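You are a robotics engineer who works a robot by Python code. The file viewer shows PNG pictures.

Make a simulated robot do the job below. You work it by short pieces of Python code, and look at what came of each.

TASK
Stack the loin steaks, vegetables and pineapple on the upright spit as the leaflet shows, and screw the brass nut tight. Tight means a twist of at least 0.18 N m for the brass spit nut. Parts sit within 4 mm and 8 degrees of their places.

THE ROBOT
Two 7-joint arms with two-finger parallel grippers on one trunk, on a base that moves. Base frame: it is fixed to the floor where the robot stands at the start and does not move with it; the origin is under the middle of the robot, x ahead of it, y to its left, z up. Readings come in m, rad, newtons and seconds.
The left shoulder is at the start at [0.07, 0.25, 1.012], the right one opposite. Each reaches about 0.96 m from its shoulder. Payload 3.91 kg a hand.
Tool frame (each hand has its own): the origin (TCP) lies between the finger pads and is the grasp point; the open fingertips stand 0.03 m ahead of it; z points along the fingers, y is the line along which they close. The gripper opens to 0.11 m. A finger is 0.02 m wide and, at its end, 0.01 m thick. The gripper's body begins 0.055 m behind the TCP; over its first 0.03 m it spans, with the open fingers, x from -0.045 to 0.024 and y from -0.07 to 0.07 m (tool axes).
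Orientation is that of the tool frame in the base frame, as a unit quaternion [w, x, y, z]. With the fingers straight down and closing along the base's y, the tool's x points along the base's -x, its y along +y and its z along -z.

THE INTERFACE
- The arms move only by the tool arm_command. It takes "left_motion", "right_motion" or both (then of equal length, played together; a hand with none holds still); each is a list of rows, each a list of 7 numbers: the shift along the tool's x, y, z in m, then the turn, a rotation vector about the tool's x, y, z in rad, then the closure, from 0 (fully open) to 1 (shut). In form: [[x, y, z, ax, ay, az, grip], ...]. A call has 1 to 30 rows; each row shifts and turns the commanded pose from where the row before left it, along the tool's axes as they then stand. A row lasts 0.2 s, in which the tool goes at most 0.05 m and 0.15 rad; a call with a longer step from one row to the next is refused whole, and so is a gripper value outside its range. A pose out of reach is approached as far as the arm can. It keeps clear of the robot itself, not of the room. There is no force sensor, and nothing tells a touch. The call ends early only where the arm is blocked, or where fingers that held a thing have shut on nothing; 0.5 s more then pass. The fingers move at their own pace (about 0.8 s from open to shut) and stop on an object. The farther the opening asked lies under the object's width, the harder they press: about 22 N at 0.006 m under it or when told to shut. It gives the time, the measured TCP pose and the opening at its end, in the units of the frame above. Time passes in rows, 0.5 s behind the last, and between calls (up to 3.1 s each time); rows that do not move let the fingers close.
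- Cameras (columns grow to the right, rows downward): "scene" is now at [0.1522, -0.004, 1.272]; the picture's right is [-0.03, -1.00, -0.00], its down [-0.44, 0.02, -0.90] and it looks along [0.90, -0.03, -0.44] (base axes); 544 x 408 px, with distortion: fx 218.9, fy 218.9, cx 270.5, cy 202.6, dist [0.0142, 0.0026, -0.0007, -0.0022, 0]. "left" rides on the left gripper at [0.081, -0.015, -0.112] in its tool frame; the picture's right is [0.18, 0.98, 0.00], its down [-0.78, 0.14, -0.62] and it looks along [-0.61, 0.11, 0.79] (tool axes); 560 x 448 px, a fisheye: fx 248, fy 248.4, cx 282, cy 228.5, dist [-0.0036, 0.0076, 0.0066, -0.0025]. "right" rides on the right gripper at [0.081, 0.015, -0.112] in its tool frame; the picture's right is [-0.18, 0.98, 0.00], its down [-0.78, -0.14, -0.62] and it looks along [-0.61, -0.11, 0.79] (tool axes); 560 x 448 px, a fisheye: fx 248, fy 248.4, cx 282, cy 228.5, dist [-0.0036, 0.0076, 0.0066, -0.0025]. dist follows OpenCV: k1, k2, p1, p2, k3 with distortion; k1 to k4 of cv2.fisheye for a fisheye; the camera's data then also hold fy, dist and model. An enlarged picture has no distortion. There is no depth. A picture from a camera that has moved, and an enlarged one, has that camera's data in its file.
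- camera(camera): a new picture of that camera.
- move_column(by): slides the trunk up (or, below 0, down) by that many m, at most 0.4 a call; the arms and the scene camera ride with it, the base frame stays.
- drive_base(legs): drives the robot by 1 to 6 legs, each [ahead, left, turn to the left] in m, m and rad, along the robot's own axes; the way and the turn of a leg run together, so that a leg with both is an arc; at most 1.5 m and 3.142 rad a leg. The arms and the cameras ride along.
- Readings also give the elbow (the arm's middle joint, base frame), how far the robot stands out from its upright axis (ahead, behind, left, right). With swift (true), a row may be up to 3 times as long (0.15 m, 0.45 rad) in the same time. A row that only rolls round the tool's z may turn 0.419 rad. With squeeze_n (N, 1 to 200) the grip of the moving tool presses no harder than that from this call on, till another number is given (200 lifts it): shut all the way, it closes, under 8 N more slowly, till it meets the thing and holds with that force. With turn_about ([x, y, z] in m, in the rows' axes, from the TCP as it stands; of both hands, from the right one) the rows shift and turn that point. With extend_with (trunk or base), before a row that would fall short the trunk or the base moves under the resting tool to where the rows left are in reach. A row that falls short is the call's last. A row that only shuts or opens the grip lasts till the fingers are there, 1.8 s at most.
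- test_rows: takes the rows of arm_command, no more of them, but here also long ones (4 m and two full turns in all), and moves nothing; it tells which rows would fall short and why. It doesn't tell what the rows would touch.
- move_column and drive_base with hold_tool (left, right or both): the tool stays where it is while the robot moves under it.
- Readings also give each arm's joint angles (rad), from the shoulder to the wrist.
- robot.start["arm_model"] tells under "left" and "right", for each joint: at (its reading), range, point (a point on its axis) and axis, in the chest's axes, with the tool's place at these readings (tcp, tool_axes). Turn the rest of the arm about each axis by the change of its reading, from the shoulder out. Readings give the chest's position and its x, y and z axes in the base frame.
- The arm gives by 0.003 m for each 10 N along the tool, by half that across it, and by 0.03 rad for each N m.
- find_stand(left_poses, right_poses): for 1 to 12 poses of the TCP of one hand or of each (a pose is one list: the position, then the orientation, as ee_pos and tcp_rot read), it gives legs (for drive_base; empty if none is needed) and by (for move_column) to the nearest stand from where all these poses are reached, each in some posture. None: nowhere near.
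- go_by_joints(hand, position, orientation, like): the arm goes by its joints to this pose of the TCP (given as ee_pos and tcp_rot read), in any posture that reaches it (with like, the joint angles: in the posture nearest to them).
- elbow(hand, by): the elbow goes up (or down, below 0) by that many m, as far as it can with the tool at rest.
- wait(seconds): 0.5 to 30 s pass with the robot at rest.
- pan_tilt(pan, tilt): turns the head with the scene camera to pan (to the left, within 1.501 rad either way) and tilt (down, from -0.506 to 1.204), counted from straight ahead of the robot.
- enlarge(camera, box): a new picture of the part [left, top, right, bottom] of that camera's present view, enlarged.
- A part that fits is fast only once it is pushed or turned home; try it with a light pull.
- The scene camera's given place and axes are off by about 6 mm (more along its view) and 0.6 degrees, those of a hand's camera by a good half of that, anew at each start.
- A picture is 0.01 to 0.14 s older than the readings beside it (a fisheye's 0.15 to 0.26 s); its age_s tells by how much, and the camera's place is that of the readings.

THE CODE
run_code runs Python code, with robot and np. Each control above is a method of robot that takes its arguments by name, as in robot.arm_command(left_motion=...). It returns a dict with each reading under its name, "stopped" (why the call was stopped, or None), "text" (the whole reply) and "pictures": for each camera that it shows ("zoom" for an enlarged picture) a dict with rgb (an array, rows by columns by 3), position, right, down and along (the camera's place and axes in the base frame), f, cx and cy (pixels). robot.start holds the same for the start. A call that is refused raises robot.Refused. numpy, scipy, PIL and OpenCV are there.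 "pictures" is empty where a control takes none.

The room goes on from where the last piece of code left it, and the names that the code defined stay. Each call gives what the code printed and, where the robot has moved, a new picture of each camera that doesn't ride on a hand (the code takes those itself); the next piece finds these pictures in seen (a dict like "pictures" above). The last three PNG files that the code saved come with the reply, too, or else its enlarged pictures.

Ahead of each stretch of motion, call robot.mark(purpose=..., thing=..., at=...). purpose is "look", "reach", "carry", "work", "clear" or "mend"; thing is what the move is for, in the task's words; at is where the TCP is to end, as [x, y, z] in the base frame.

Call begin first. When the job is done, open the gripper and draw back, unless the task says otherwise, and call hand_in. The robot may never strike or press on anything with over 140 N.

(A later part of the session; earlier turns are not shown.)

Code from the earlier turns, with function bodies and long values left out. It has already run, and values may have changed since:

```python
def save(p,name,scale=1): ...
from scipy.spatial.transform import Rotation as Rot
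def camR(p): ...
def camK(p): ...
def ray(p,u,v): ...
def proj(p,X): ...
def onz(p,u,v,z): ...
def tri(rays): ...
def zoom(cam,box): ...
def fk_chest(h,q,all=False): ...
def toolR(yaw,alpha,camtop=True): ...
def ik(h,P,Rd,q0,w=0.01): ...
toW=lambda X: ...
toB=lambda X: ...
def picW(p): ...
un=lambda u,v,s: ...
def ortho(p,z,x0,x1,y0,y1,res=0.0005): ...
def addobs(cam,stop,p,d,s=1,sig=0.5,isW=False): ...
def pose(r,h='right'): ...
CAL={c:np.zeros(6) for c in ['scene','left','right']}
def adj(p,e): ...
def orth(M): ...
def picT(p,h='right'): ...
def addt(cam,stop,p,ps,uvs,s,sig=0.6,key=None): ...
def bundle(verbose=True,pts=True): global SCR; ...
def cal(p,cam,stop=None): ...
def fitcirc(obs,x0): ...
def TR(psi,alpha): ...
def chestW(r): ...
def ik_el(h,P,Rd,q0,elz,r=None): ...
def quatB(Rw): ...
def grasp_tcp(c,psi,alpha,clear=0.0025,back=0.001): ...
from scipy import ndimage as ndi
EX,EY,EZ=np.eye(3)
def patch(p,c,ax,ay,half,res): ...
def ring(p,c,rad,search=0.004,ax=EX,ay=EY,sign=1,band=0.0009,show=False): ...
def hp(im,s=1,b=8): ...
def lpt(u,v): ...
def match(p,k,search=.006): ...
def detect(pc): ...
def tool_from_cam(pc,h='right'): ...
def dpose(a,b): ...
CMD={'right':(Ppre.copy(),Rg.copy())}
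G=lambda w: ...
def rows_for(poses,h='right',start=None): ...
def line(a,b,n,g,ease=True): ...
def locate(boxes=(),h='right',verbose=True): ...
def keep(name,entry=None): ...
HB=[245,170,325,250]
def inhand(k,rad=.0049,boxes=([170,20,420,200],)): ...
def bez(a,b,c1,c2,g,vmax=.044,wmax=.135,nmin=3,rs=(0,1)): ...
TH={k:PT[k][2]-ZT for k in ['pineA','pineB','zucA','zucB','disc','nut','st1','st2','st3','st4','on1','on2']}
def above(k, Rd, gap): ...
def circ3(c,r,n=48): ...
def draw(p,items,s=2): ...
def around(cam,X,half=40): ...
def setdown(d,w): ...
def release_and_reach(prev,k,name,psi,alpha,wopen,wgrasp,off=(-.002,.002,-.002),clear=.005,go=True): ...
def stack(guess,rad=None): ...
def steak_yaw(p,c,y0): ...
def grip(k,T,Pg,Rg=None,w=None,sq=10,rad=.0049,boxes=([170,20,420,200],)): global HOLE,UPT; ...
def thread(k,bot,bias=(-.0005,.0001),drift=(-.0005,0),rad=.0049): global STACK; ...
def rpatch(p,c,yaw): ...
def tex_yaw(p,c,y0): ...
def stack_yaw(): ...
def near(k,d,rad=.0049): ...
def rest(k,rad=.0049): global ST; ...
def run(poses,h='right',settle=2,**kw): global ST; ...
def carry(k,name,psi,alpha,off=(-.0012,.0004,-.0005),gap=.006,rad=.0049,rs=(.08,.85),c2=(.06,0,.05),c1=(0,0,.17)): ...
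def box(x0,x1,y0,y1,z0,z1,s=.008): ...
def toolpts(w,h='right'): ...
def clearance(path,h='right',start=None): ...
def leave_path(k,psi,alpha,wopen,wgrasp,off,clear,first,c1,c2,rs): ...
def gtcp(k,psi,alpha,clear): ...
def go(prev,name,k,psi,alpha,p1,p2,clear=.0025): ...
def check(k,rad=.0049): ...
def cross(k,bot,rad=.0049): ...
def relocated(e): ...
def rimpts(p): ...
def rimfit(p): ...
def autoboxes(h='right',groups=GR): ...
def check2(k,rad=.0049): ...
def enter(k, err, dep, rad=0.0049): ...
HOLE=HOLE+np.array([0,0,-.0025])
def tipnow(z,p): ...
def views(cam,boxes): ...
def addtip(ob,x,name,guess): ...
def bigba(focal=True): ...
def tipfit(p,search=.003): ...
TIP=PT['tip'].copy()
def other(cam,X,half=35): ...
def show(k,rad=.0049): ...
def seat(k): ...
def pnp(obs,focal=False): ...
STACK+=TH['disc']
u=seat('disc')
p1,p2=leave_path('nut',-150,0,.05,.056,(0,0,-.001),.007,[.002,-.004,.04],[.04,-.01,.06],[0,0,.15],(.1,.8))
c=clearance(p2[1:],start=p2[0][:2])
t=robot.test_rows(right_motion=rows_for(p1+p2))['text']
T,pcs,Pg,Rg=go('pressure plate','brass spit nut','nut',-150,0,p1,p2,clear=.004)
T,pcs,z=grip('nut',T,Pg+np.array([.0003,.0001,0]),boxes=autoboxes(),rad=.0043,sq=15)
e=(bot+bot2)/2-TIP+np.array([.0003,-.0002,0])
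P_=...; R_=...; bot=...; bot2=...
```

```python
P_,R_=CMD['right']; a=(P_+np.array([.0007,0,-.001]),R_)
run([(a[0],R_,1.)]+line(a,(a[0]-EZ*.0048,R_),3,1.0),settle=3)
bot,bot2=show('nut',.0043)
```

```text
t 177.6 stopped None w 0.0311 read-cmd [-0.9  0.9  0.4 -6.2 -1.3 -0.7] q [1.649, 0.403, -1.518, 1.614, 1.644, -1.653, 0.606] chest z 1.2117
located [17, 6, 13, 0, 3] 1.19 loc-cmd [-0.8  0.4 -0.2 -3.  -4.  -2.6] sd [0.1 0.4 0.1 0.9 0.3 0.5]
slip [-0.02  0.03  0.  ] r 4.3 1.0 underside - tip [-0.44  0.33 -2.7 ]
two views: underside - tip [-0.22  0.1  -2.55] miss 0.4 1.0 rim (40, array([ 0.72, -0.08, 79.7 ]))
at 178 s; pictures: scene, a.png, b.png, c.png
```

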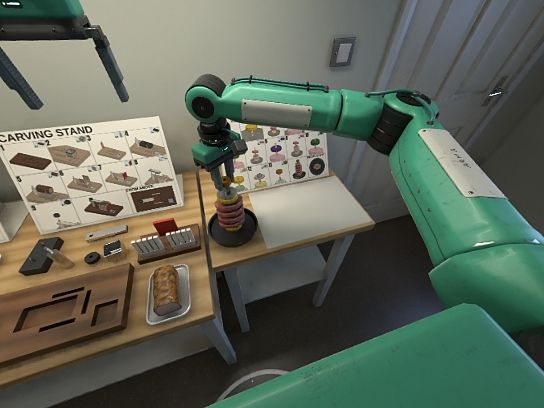

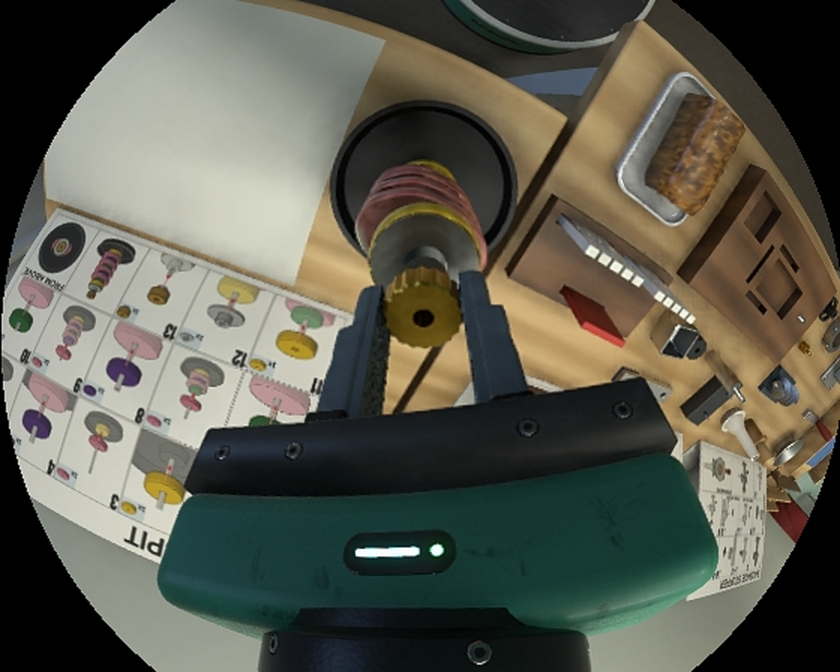

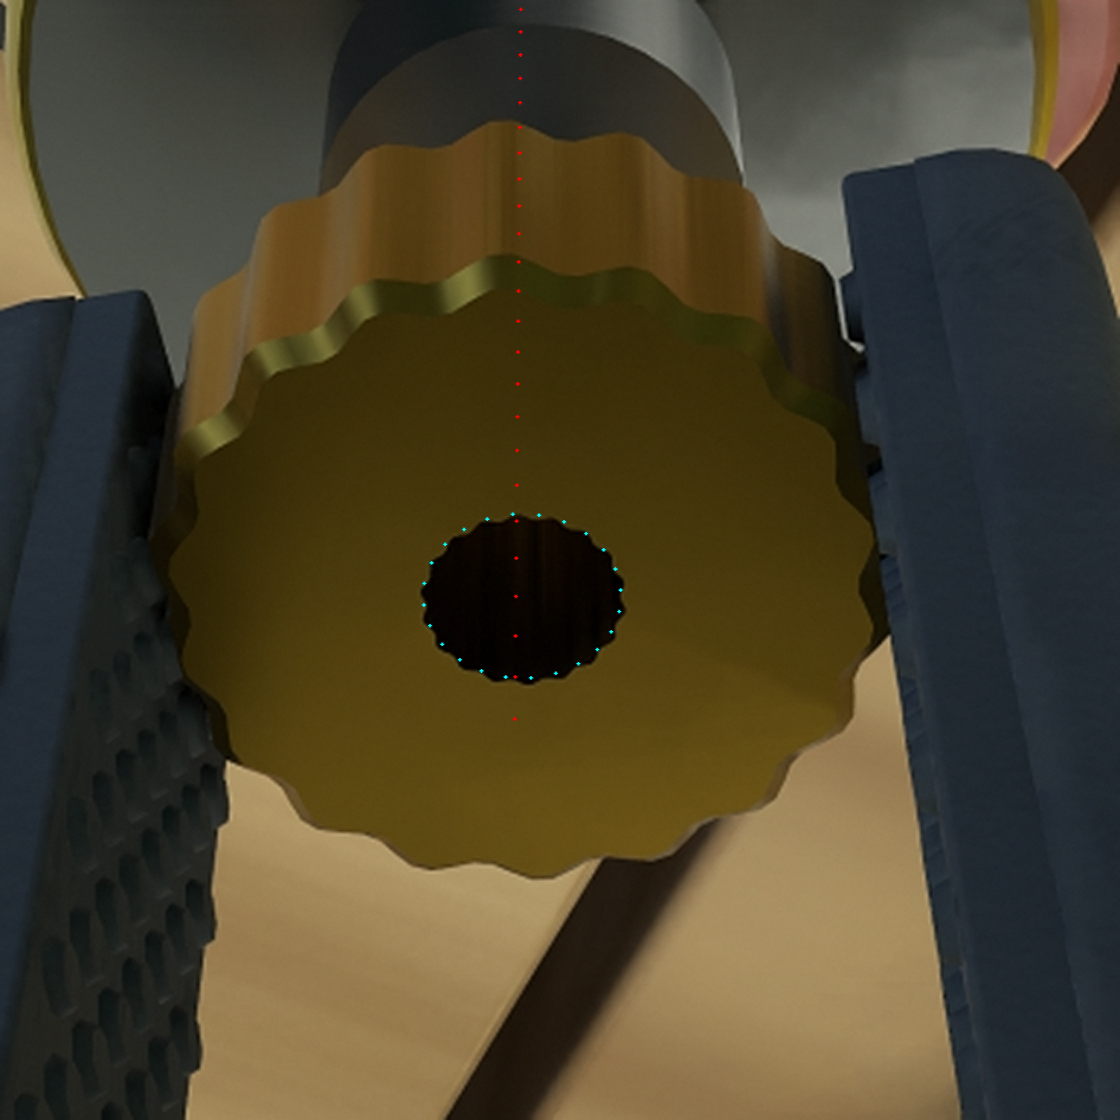

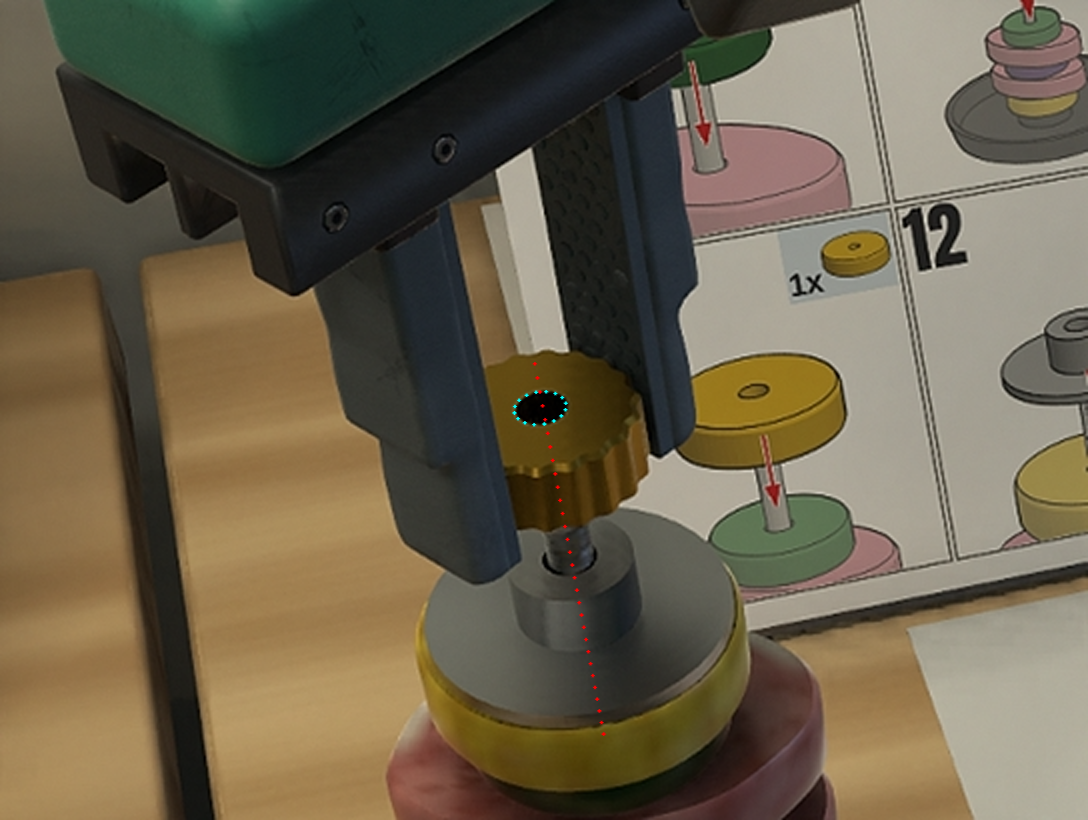

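```python
def nutstate(pic=False):
    T,pcs,z,bot,bot2,p=check2('nut',.0043)
    if pic: save(z,'b.png',1.5); save(p,'c.png',2)
    return T,bot
last=bot[2]
for i in range(3):
    P_,R_=CMD['right']; run([(P_-EZ*.0013,R_,1.),(P_-EZ*.0026,R_,1.)],settle=3)
    T,bot=nutstate(True)
    if last-bot[2]<.0016: break
    last=bot[2]
```

```text
t 178.7 stopped None w 0.0311 read-cmd [ 1.1 -0.2 -0.6 -4.4 -3.5 -0.7] q [1.644, 0.405, -1.522, 1.616, 1.639, -1.649, 0.606] chest z 1.2117
located [19, 6, 13, 0, 3] 1.11 loc-cmd [-0.4  0.3 -1.3 -2.3 -4.6 -2.6] sd [0.1 0.4 0.1 0.8 0.3 0.4]
slip [0.02 0.01 0.  ] r 4.33 1.0 underside - tip [ 0.    0.2  -6.43]
two views: underside - tip [ 0.27 -0.2  -5.98] miss 0.32 1.0 rim (41, array([ 0.68, -0.18, 79.67]))
t 179.8 stopped None w 0.0311 read-cmd [-0.1 -0.1 -0.7 -4.4 -3.5 -0.7] q [1.639, 0.405, -1.524, 1.618, 1.635, -1.646, 0.607] chest z 1.2117
located [17, 7, 14, 0, 3] 1.31 loc-cmd [-0.8 -0.2 -1.6 -2.3 -3.9 -2. ] sd [0.1 0.4 0.1 0.9 0.3 0.5]
slip [ 0.   -0.03  0.  ] r 4.32 1.0 underside - tip [-0.4  -0.28 -9.34]
two views: underside - tip [-0.18 -0.6  -8.94] miss 0.22 1.0 rim (39, array([ 0.62, -0.15, 79.75]))
t 180.9 stopped None w 0.0311 read-cmd [-0.1  0.3  0.7 -6.2 -1.3 -0.7] q [1.637, 0.405, -1.524, 1.618, 1.634, -1.644, 0.606] chest z 1.2117
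located [17, 7, 14, 0, 3] 1.19 loc-cmd [-0.6  0.1 -0.3 -2.9 -3.8 -2.5] sd [0.1 0.4 0.1 0.8 0.3 0.5]
slip [ 0.04 -0.08  0.  ] r 4.32 1.0 underside - tip [ -0.22  -0.12 -10.59]
two views: underside - tip [  0.04  -0.52 -10.1 ] miss 0.29 0.99 rim (43, array([ 0.67, -0.2 , 79.66]))
at 181 s; pictures: scene, b.png, c.png
```

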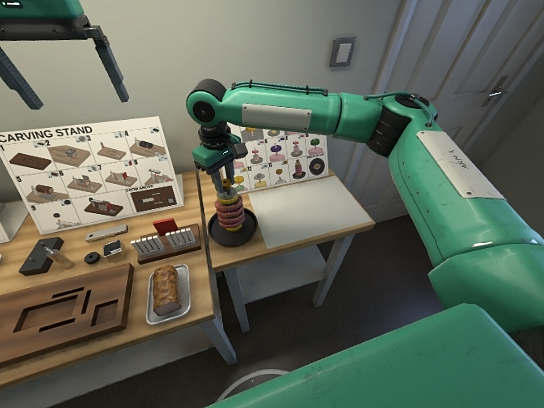

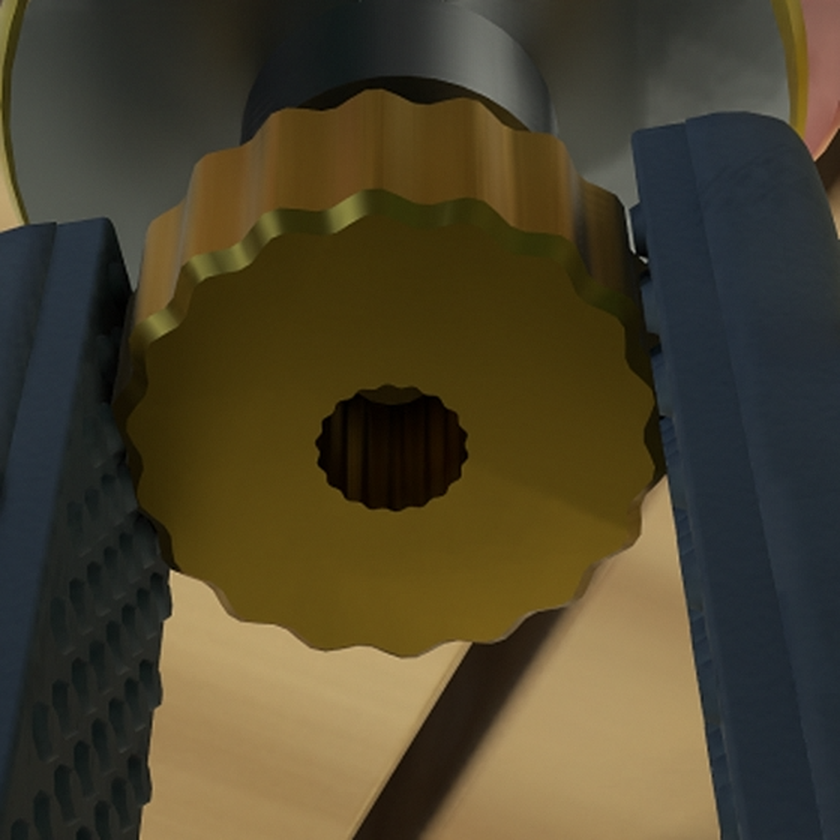

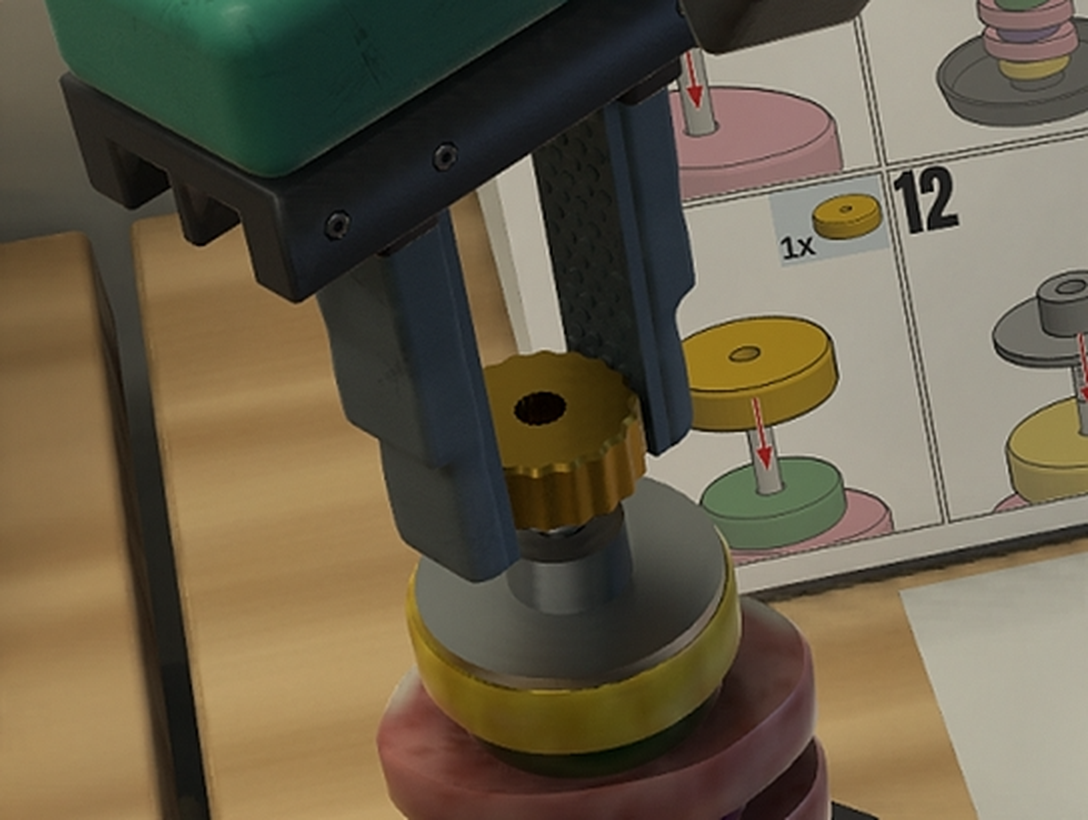

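```python
robot.mark(purpose='work',thing='brass spit nut',at=toB(CMD['right'][0]-EZ*.005).tolist())
P_,R_=CMD['right']; run([(P_-EZ*.001,R_,1.),(P_-EZ*.002,R_,1.)],settle=3)
T,bot=nutstate(True)
```

```text
t 182.0 stopped None w 0.0311 read-cmd [-0.1  0.3  2.7 -4.2 -1.5 -0.7] q [1.635, 0.407, -1.524, 1.618, 1.634, -1.642, 0.606] chest z 1.2117
located [18, 7, 14, 0, 3] 1.23 loc-cmd [-0.6  0.1  1.7 -2.4 -2.9 -2.6] sd [0.1 0.4 0.1 0.8 0.3 0.5]
slip [ 0.02 -0.09  0.  ] r 4.36 1.0 underside - tip [ -0.25  -0.12 -10.64]
two views: underside - tip [ -0.04  -0.38 -10.43] miss 0.34 1.0 rim (40, array([ 0.65, -0.22, 79.65]))
at 182 s; pictures: scene, b.png, c.png
```

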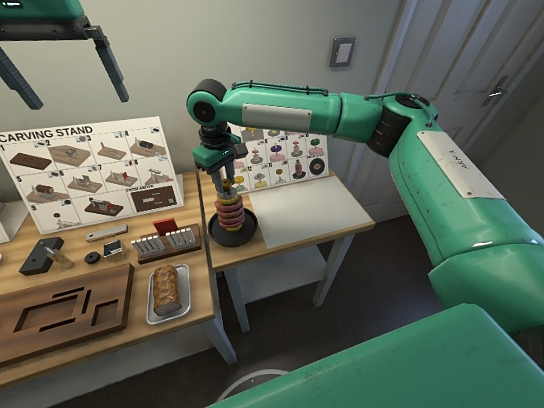

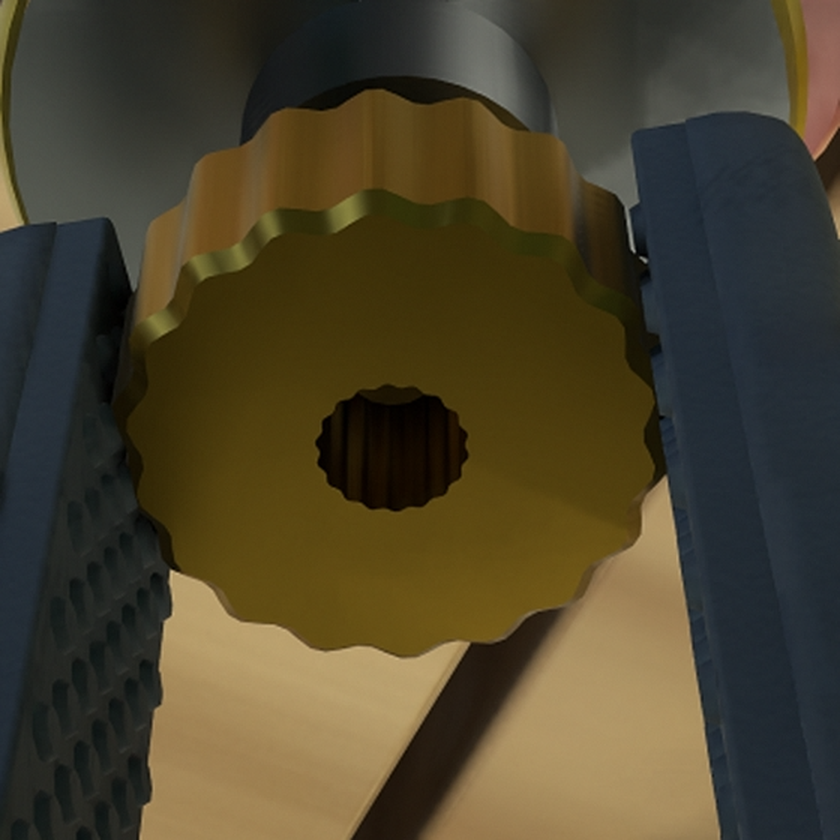

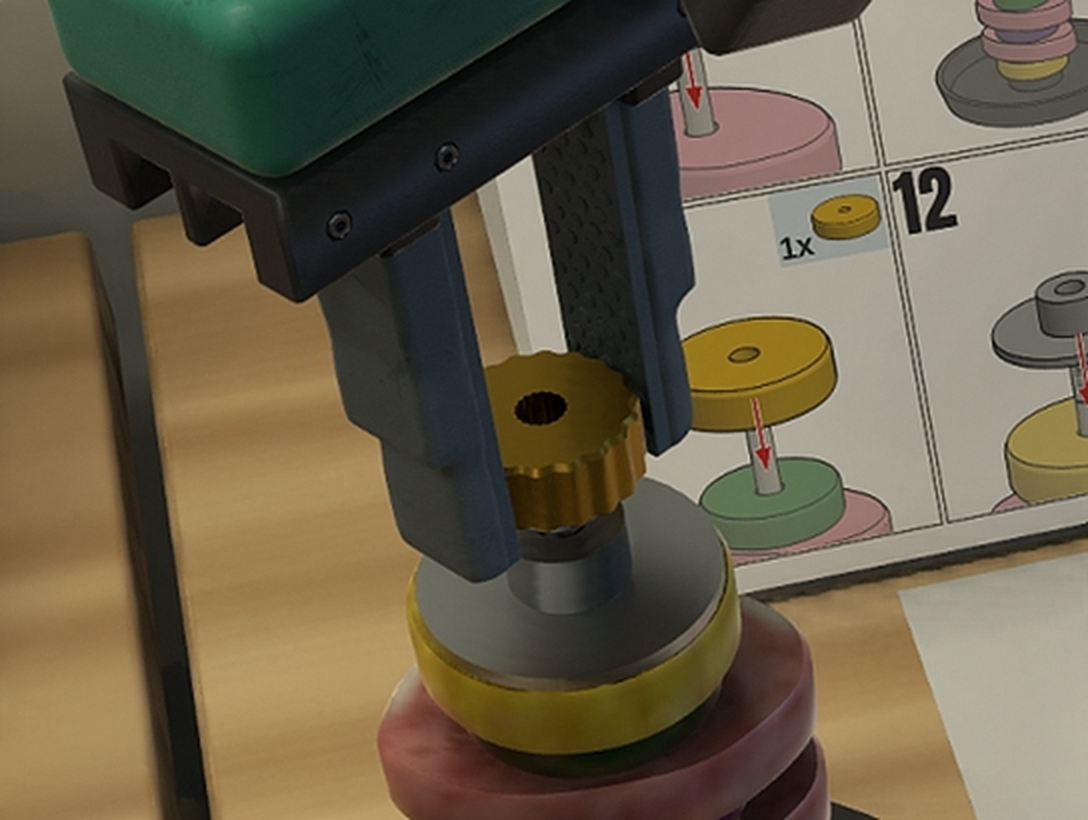

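```python
def roll(ang,g,step=.38,dz=0,start=None):
    P_,R_=start or CMD['right']; n=int(np.ceil(abs(ang)/step))+1
    w=np.ones(n); w[0]=w[-1]=.5; s=np.cumsum(w)/w.sum()
    return [(P_+EZ*dz*si,R_@Rot.from_rotvec([0,0,ang*si]).as_matrix(),g) for si in s]
def rows_for(poses,h='right',start=None):
    P0_,R0_=start or CMD[h]; rows=[]
    for P,R_,g in poses:
        rows.append([*map(float,(R0_.T@(P-P0_)).round(8)),*map(float,Rot.from_matrix(R0_.T@R_).as_rotvec().round(8)),float(g)]); P0_,R0_=P,R_
    return rows
def flutes(p,c):
    a=np.linspace(0,2*np.pi,360,endpoint=False); g=p['rgb'].astype(float).mean(2)
    v=np.mean([ndi.map_coordinates(g,proj(p,c+r*np.c_[np.cos(a),np.sin(a),0*a]).T[::-1],order=1) for r in (.0042,.0043,.0044)],0)
    return np.degrees(np.angle(-(v*np.exp(18j*a)).sum()))/18
def nutmeas(zguess):
    # nut top from the head camera (on the spit's axis), and its flutes relative to the hand
    c=np.r_[TIP[:2]+[-.0002,0],TIP[2]+zguess+TH['nut']]; p=other('scene',c); o=ring(p,c,.0043,search=.003)
    X,e=tri([ray(p,*o['uv']),(c,EZ)])
    zt=adj(picT(zoom('right',HB)),CAL['right']); o2=ring(zt,HOLE,.0043,search=.004)
    print('scene: underside - tip',round((X[2]-TH['nut']-TIP[2])*1000,2),round(o['inl'],2),'| in hand',((o2['C']-HOLE)*1000).round(2)[:2],'flute phase',round(flutes(zt,o2['C']),1))
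    save(zt,'b.png',1.5); save(p,'c.png',2)
nutmeas(-.0106)
path=roll(2.25,1.0,.3); t=robot.test_rows(right_motion=rows_for(path))['text']; print(t); assert 'every row' in t
run(path,settle=3); T,bot=nutstate(); nutmeas(-.0115)
```

```text
scene: underside - tip -10.76 1.0 | in hand [0.09 0.03] flute phase 6.5
every row is in reach
t 184.5 stopped None w 0.0309 read-cmd [ 1.2 -0.9  2.  -5.7 -1.9  1.5] q [1.672, 0.408, -1.573, 1.62, 1.665, -1.607, 2.847] chest z 1.2104
located [17, 8, 4, 2] 1.6 loc-cmd [ 0.1 -0.   1.3 -4.3 -5.1  3.2] sd [0.3 0.2 0.1 0.6 0.7 0.4]
slip [ 0.14 -0.07  0.  ] r 4.34 0.8333333333333334 underside - tip [  0.13  -0.28 -11.01]
two views: underside - tip [  1.17  -0.6  -12.73] miss 0.19 0.67 rim (54, array([-0.57, -0.63, 79.67]))
scene: underside - tip -13.6 0.57 | in hand [-0.2  -0.07] flute phase 4.8
at 185 s; pictures: scene, b.png, c.png
```

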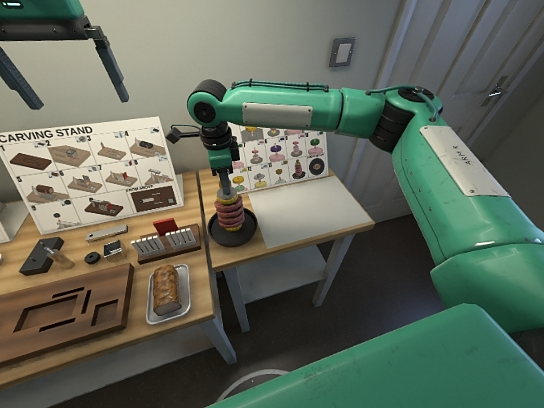

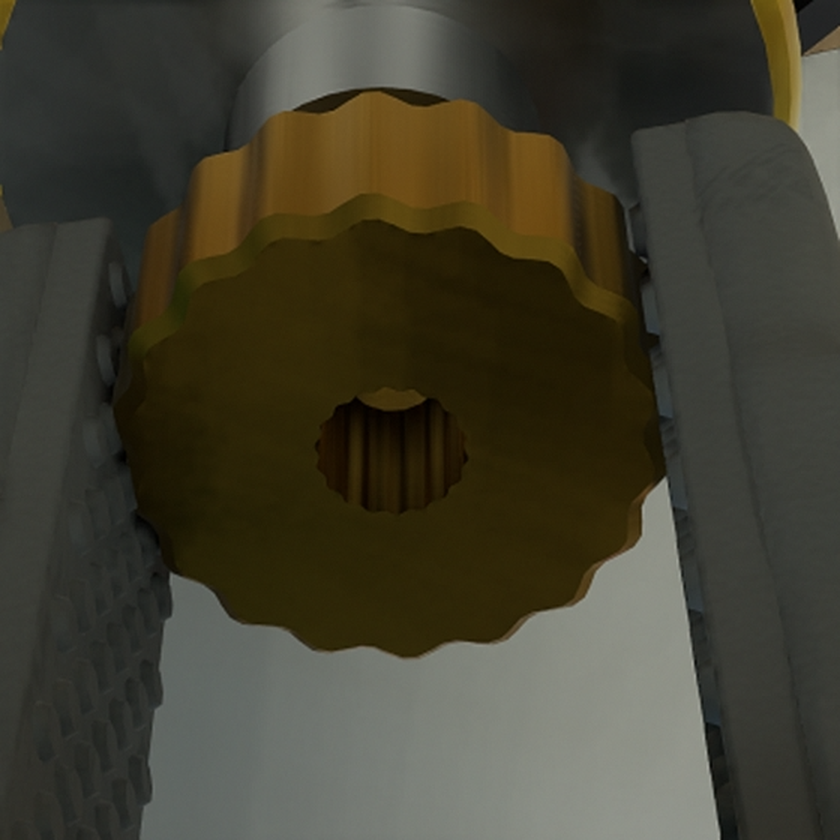

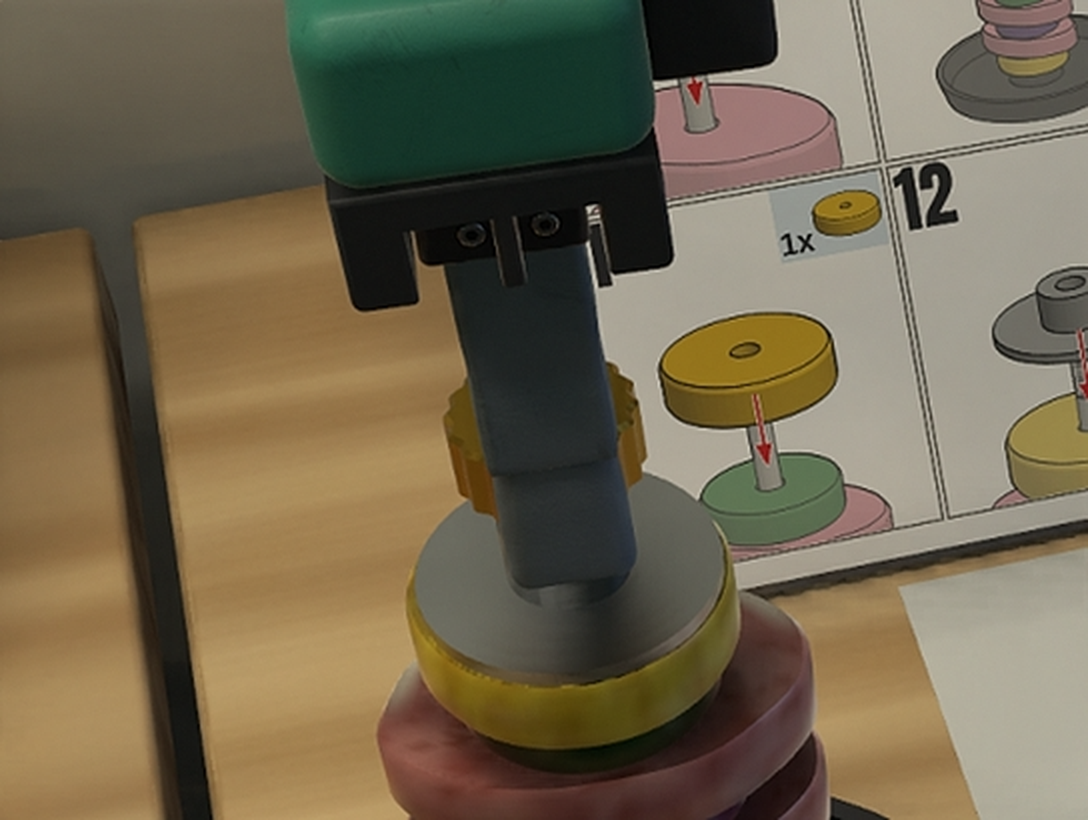

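```python
def rewind(ang,up=0,dz=0,sq=15):
    P_,R_=CMD['right']; a=(P_+EZ*up,R_)
    path=([(a[0],R_,1.0)] if up else [])+[(a[0],R_,G(.046))]+roll(-ang,G(.046),.41,0,start=a)
    b=(path[-1][0]+EZ*dz,path[-1][1])
    path+=([(b[0],b[1],G(.046))] if dz else [])+[(b[0],b[1],1.0)]
    t=robot.test_rows(right_motion=rows_for(path))['text']; assert 'every row' in t,t
    run(path,squeeze_n=sq)
def depth():
    # how far the spit's tip lies below the nut's top, from the hand camera alone
    zt=adj(picT(zoom('right',[262,190,302,230])),CAL['right']); return zt
D=[depth()]
rewind(5.6,up=.002)
nutmeas(-.011); D.append(depth())
T,pcs,x=locate(autoboxes()); save(np.hstack([d['rgb'] for d in D]),'a.png')
```

```text
t 189.7 stopped None w 0.0308 read-cmd [-0.8  1.7 -0.3 -2.1 -4.   0.3] q [1.604, 0.401, -1.477, 1.618, 1.604, -1.679, -2.744] chest z 1.2095
scene: underside - tip -10.97 1.0 | in hand [-3.08 -0.01] flute phase 5.8
located [11, 10, 7, 1] 1.31 loc-cmd [-1.8  2.3 -0.9 -4.4 -6.2 -1. ] sd [0.2 0.3 0.2 1.  0.5 0.6]
at 190 s; pictures: scene, b.png, c.png, a.png
```

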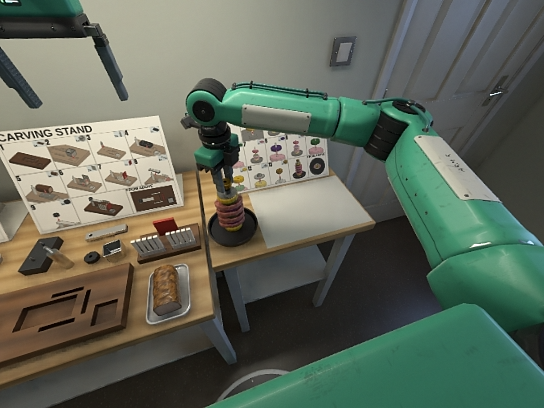

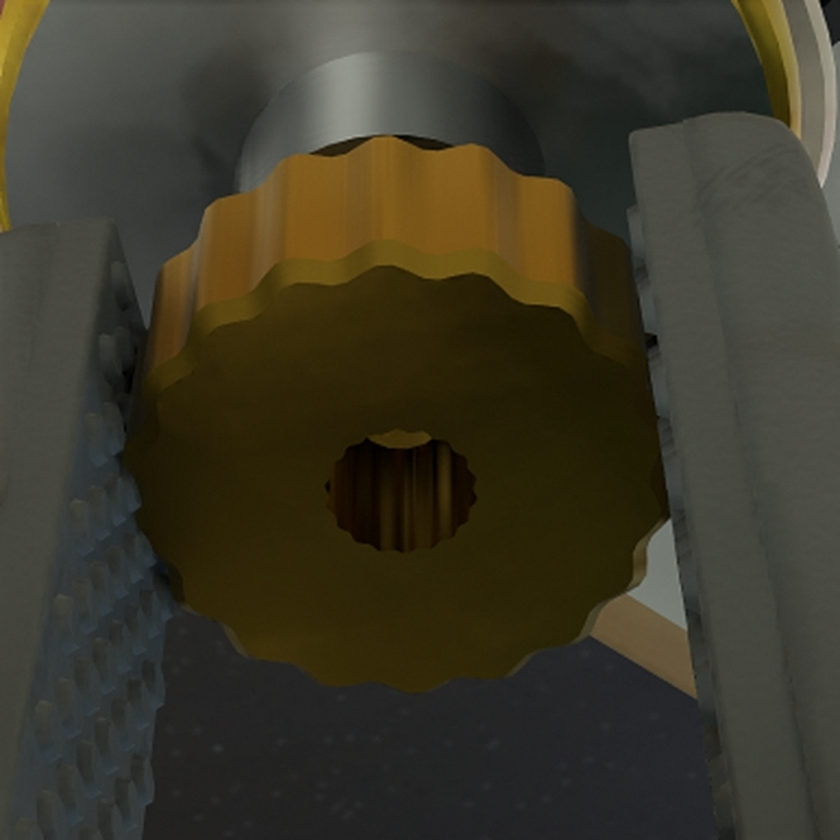

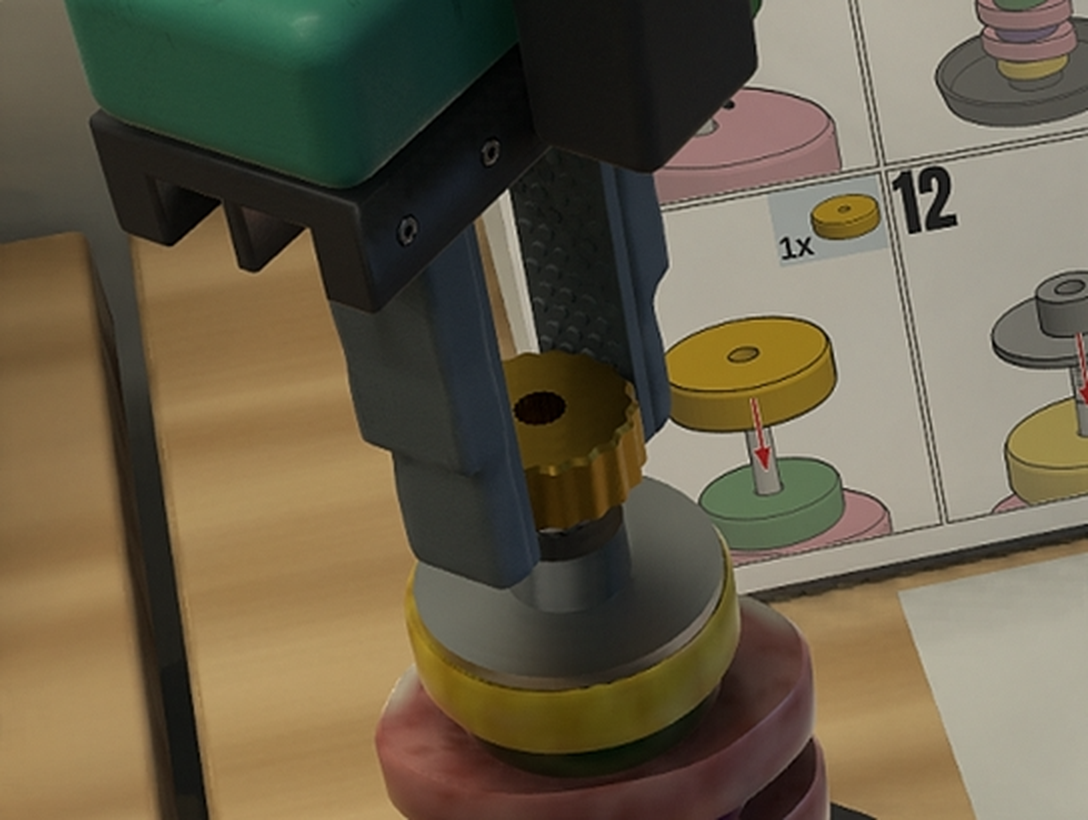

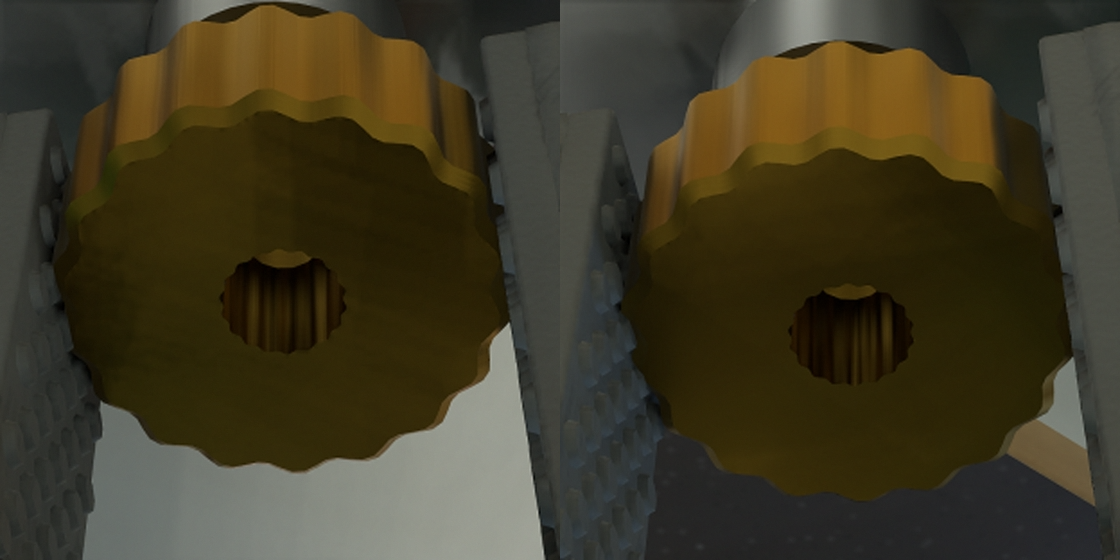

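```python
C0=CMD['right'][0].copy()
def stroke(ang,hx=0,pre=.001,feed=.0011,step=.36,sq=None):
    P_,R_=CMD['right']; path=roll(ang,1.0,step); n=len(path); out=[]
    for i,(P,Rr,g) in enumerate(path):
        b=min(1,(i+1)/4); xy=(1-b)*P_+b*(C0-Rr[:,0]*hx)
        out.append((np.r_[xy[:2],P_[2]-pre*min(1,(i+1)/2)-feed*(i+1)/n],Rr,g))
    return out
path=stroke(5.6,-.0026,pre=.0015)
try:
    run(path,settle=3)
except robot.Refused as ex:
    print('refused',ex)
else:
    T,pcs,x=locate(autoboxes()); print('tool z',T[0][2]); nutmeas(-.012); D.append(depth()); save(np.hstack([d['rgb'] for d in D]),'a.png')
```

```text
t 193.8 stopped None w 0.0309 read-cmd [ 0.4 -1.5  0.9 -2.5 -5.1 -0.3] q [1.662, 0.4, -1.564, 1.616, 1.655, -1.613, 2.857] chest z 1.2109
located [16, 7, 3, 1] 1.51 loc-cmd [-0.6 -0.1 -0.1 -4.7 -7.3  2.2] sd [0.3 0.4 0.2 0.7 0.9 0.8]
tool z 1.0683951445393038
scene: underside - tip -12.92 0.57 | in hand [-3.68 -0.11] flute phase 8.5
at 194 s; pictures: scene, b.png, c.png, a.png
```

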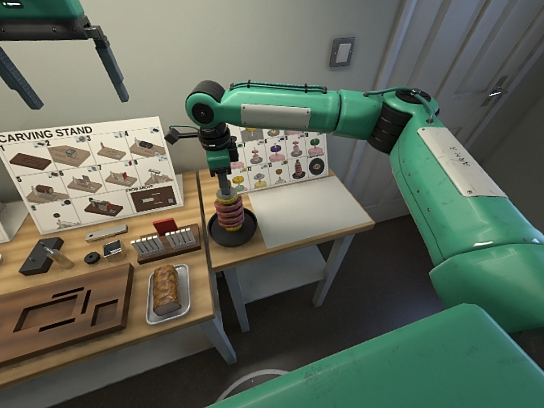

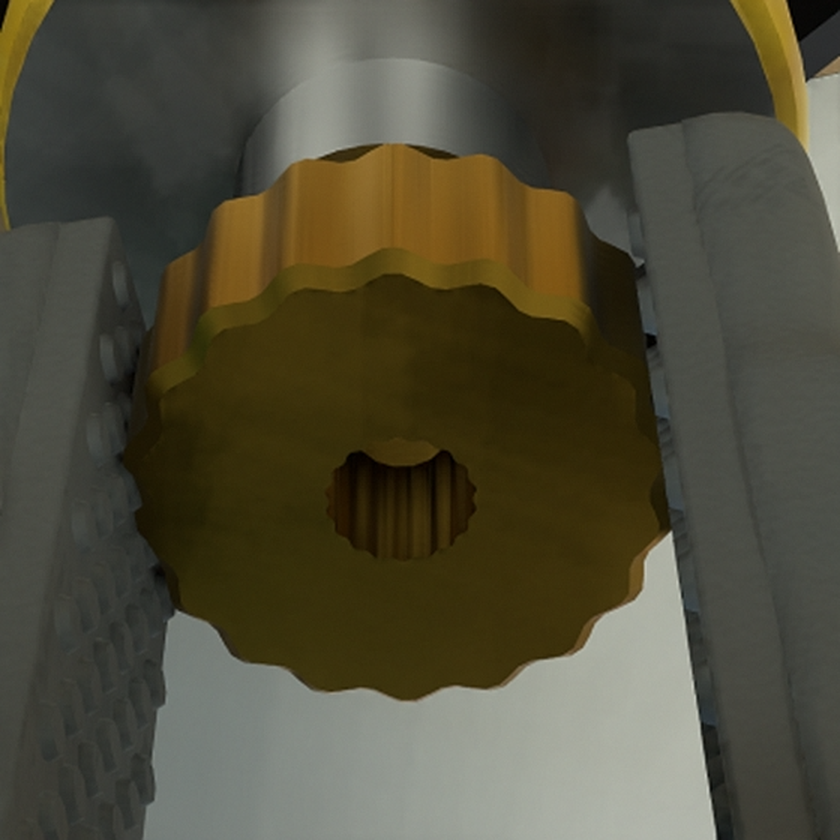

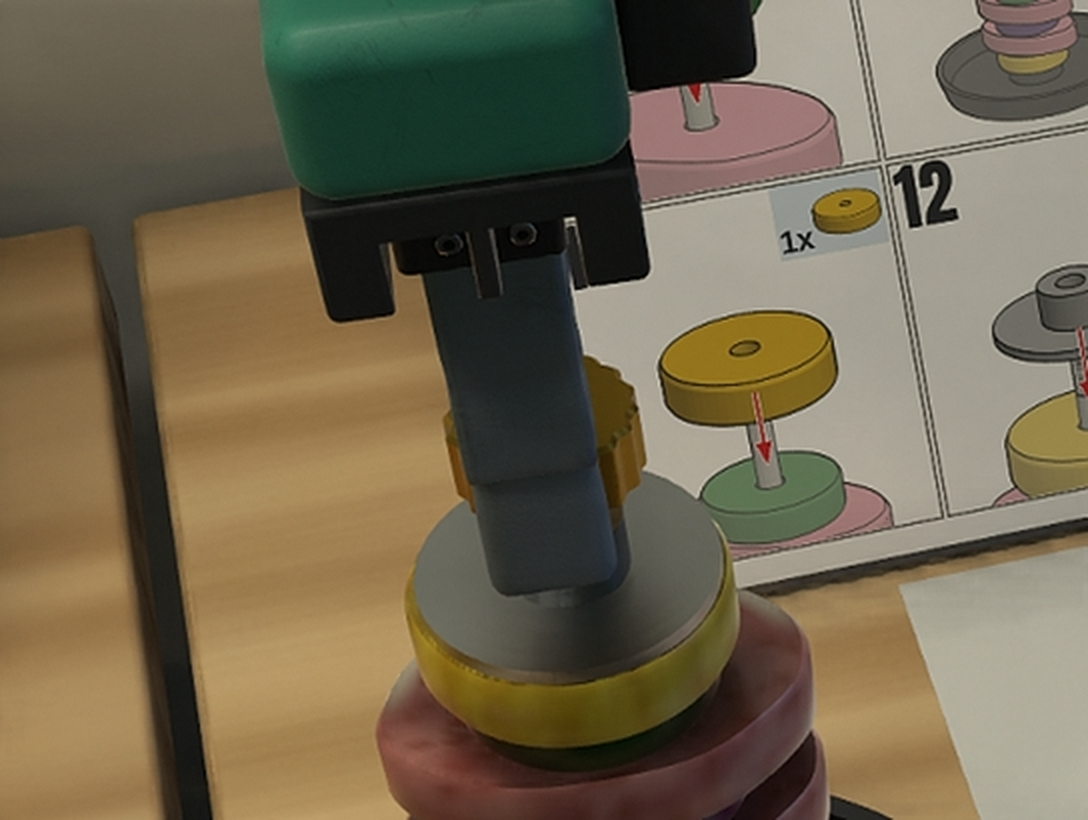

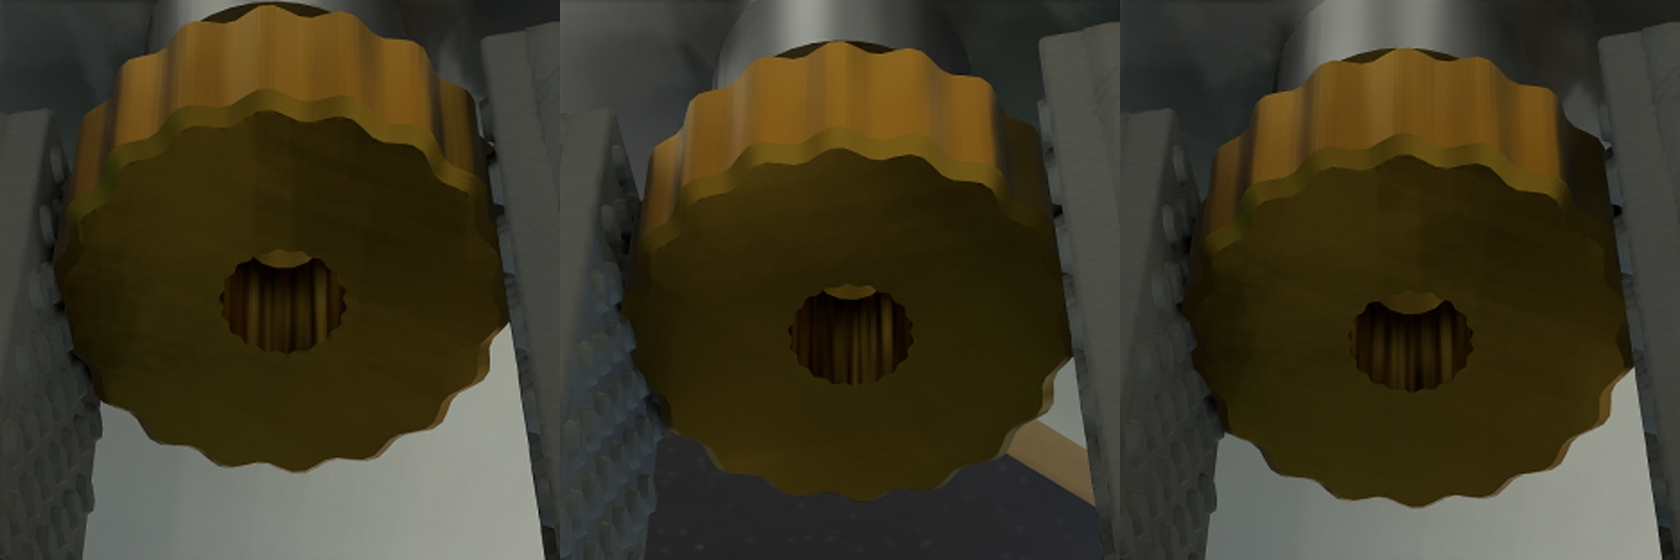

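```python
AX=TIP[:2]+[-.0002,0]
def rewind(ang,shift,zg,sq=15,up=.001):
    P_,R_=CMD['right']; a=(P_+EZ*up,R_); path=roll(-ang,G(.046),.41,0,start=a); n=len(path)
    end=np.r_[C0[:2]+shift,a[0][2]]
    path=[(a[0],R_,G(.046))]+[(a[0]+(end-a[0])*(i+1)/n,Rr,g) for i,(P,Rr,g) in enumerate(path)]
    path.insert(1,path[0])
    t=robot.test_rows(right_motion=rows_for(path))['text']; assert 'every row' in t,t
    run(path,settle=2)
    T,pcs,x=locate(autoboxes()); e=T[0][:2]+T[1][:2,2]*.018-AX; print('off axis',(e*1000).round(1))
    P_,R_=CMD['right']
    if np.linalg.norm(e)>.001: P_=P_-np.r_[e*.75,0]; path=[(P_,R_,G(.043))]
    else: path=[]
    run(path+[(P_,R_,1.0)],squeeze_n=sq)
    T,pcs,x=locate(autoboxes()); hx=(AX-T[0][:2]-T[1][:2,2]*.018)@T[1][:2,0]; print('hx',hx,'tool z',T[0][2])
    nutmeas(zg); return hx
hx=rewind(5.6,[.001,-.0018],-.012)
```

```text
t 198.0 stopped None w 0.0457 read-cmd [-0.1 -0.5 -2.4  0.   0.   1.6] q [1.595, 0.408, -1.477, 1.63, 1.595, -1.674, -2.738] chest z 1.2124
located [9, 10, 7, 1] 1.31 loc-cmd [-1.   1.7 -1.6 -3.  -3.   0.6] sd [0.2 0.3 0.2 1.  0.5 0.6]
off axis [ 0.2 -0.1]
t 199.4 stopped None w 0.0314 read-cmd [-0.8  0.9 -0.3 -2.  -2.   1.6] q [1.595, 0.408, -1.477, 1.63, 1.597, -1.676, -2.738] chest z 1.2117
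located [9, 10, 7, 1] 1.33 loc-cmd [-0.7  2.2 -1.6 -5.  -4.1 -1.4] sd [0.2 0.3 0.2 1.  0.5 0.6]
hx 8.559151818206784e-05 tool z 1.0678966009829416
scene: underside - tip -12.01 0.83 | in hand [-0.97 -0.15] flute phase 9.4
at 199 s; pictures: scene, b.png, c.png
```

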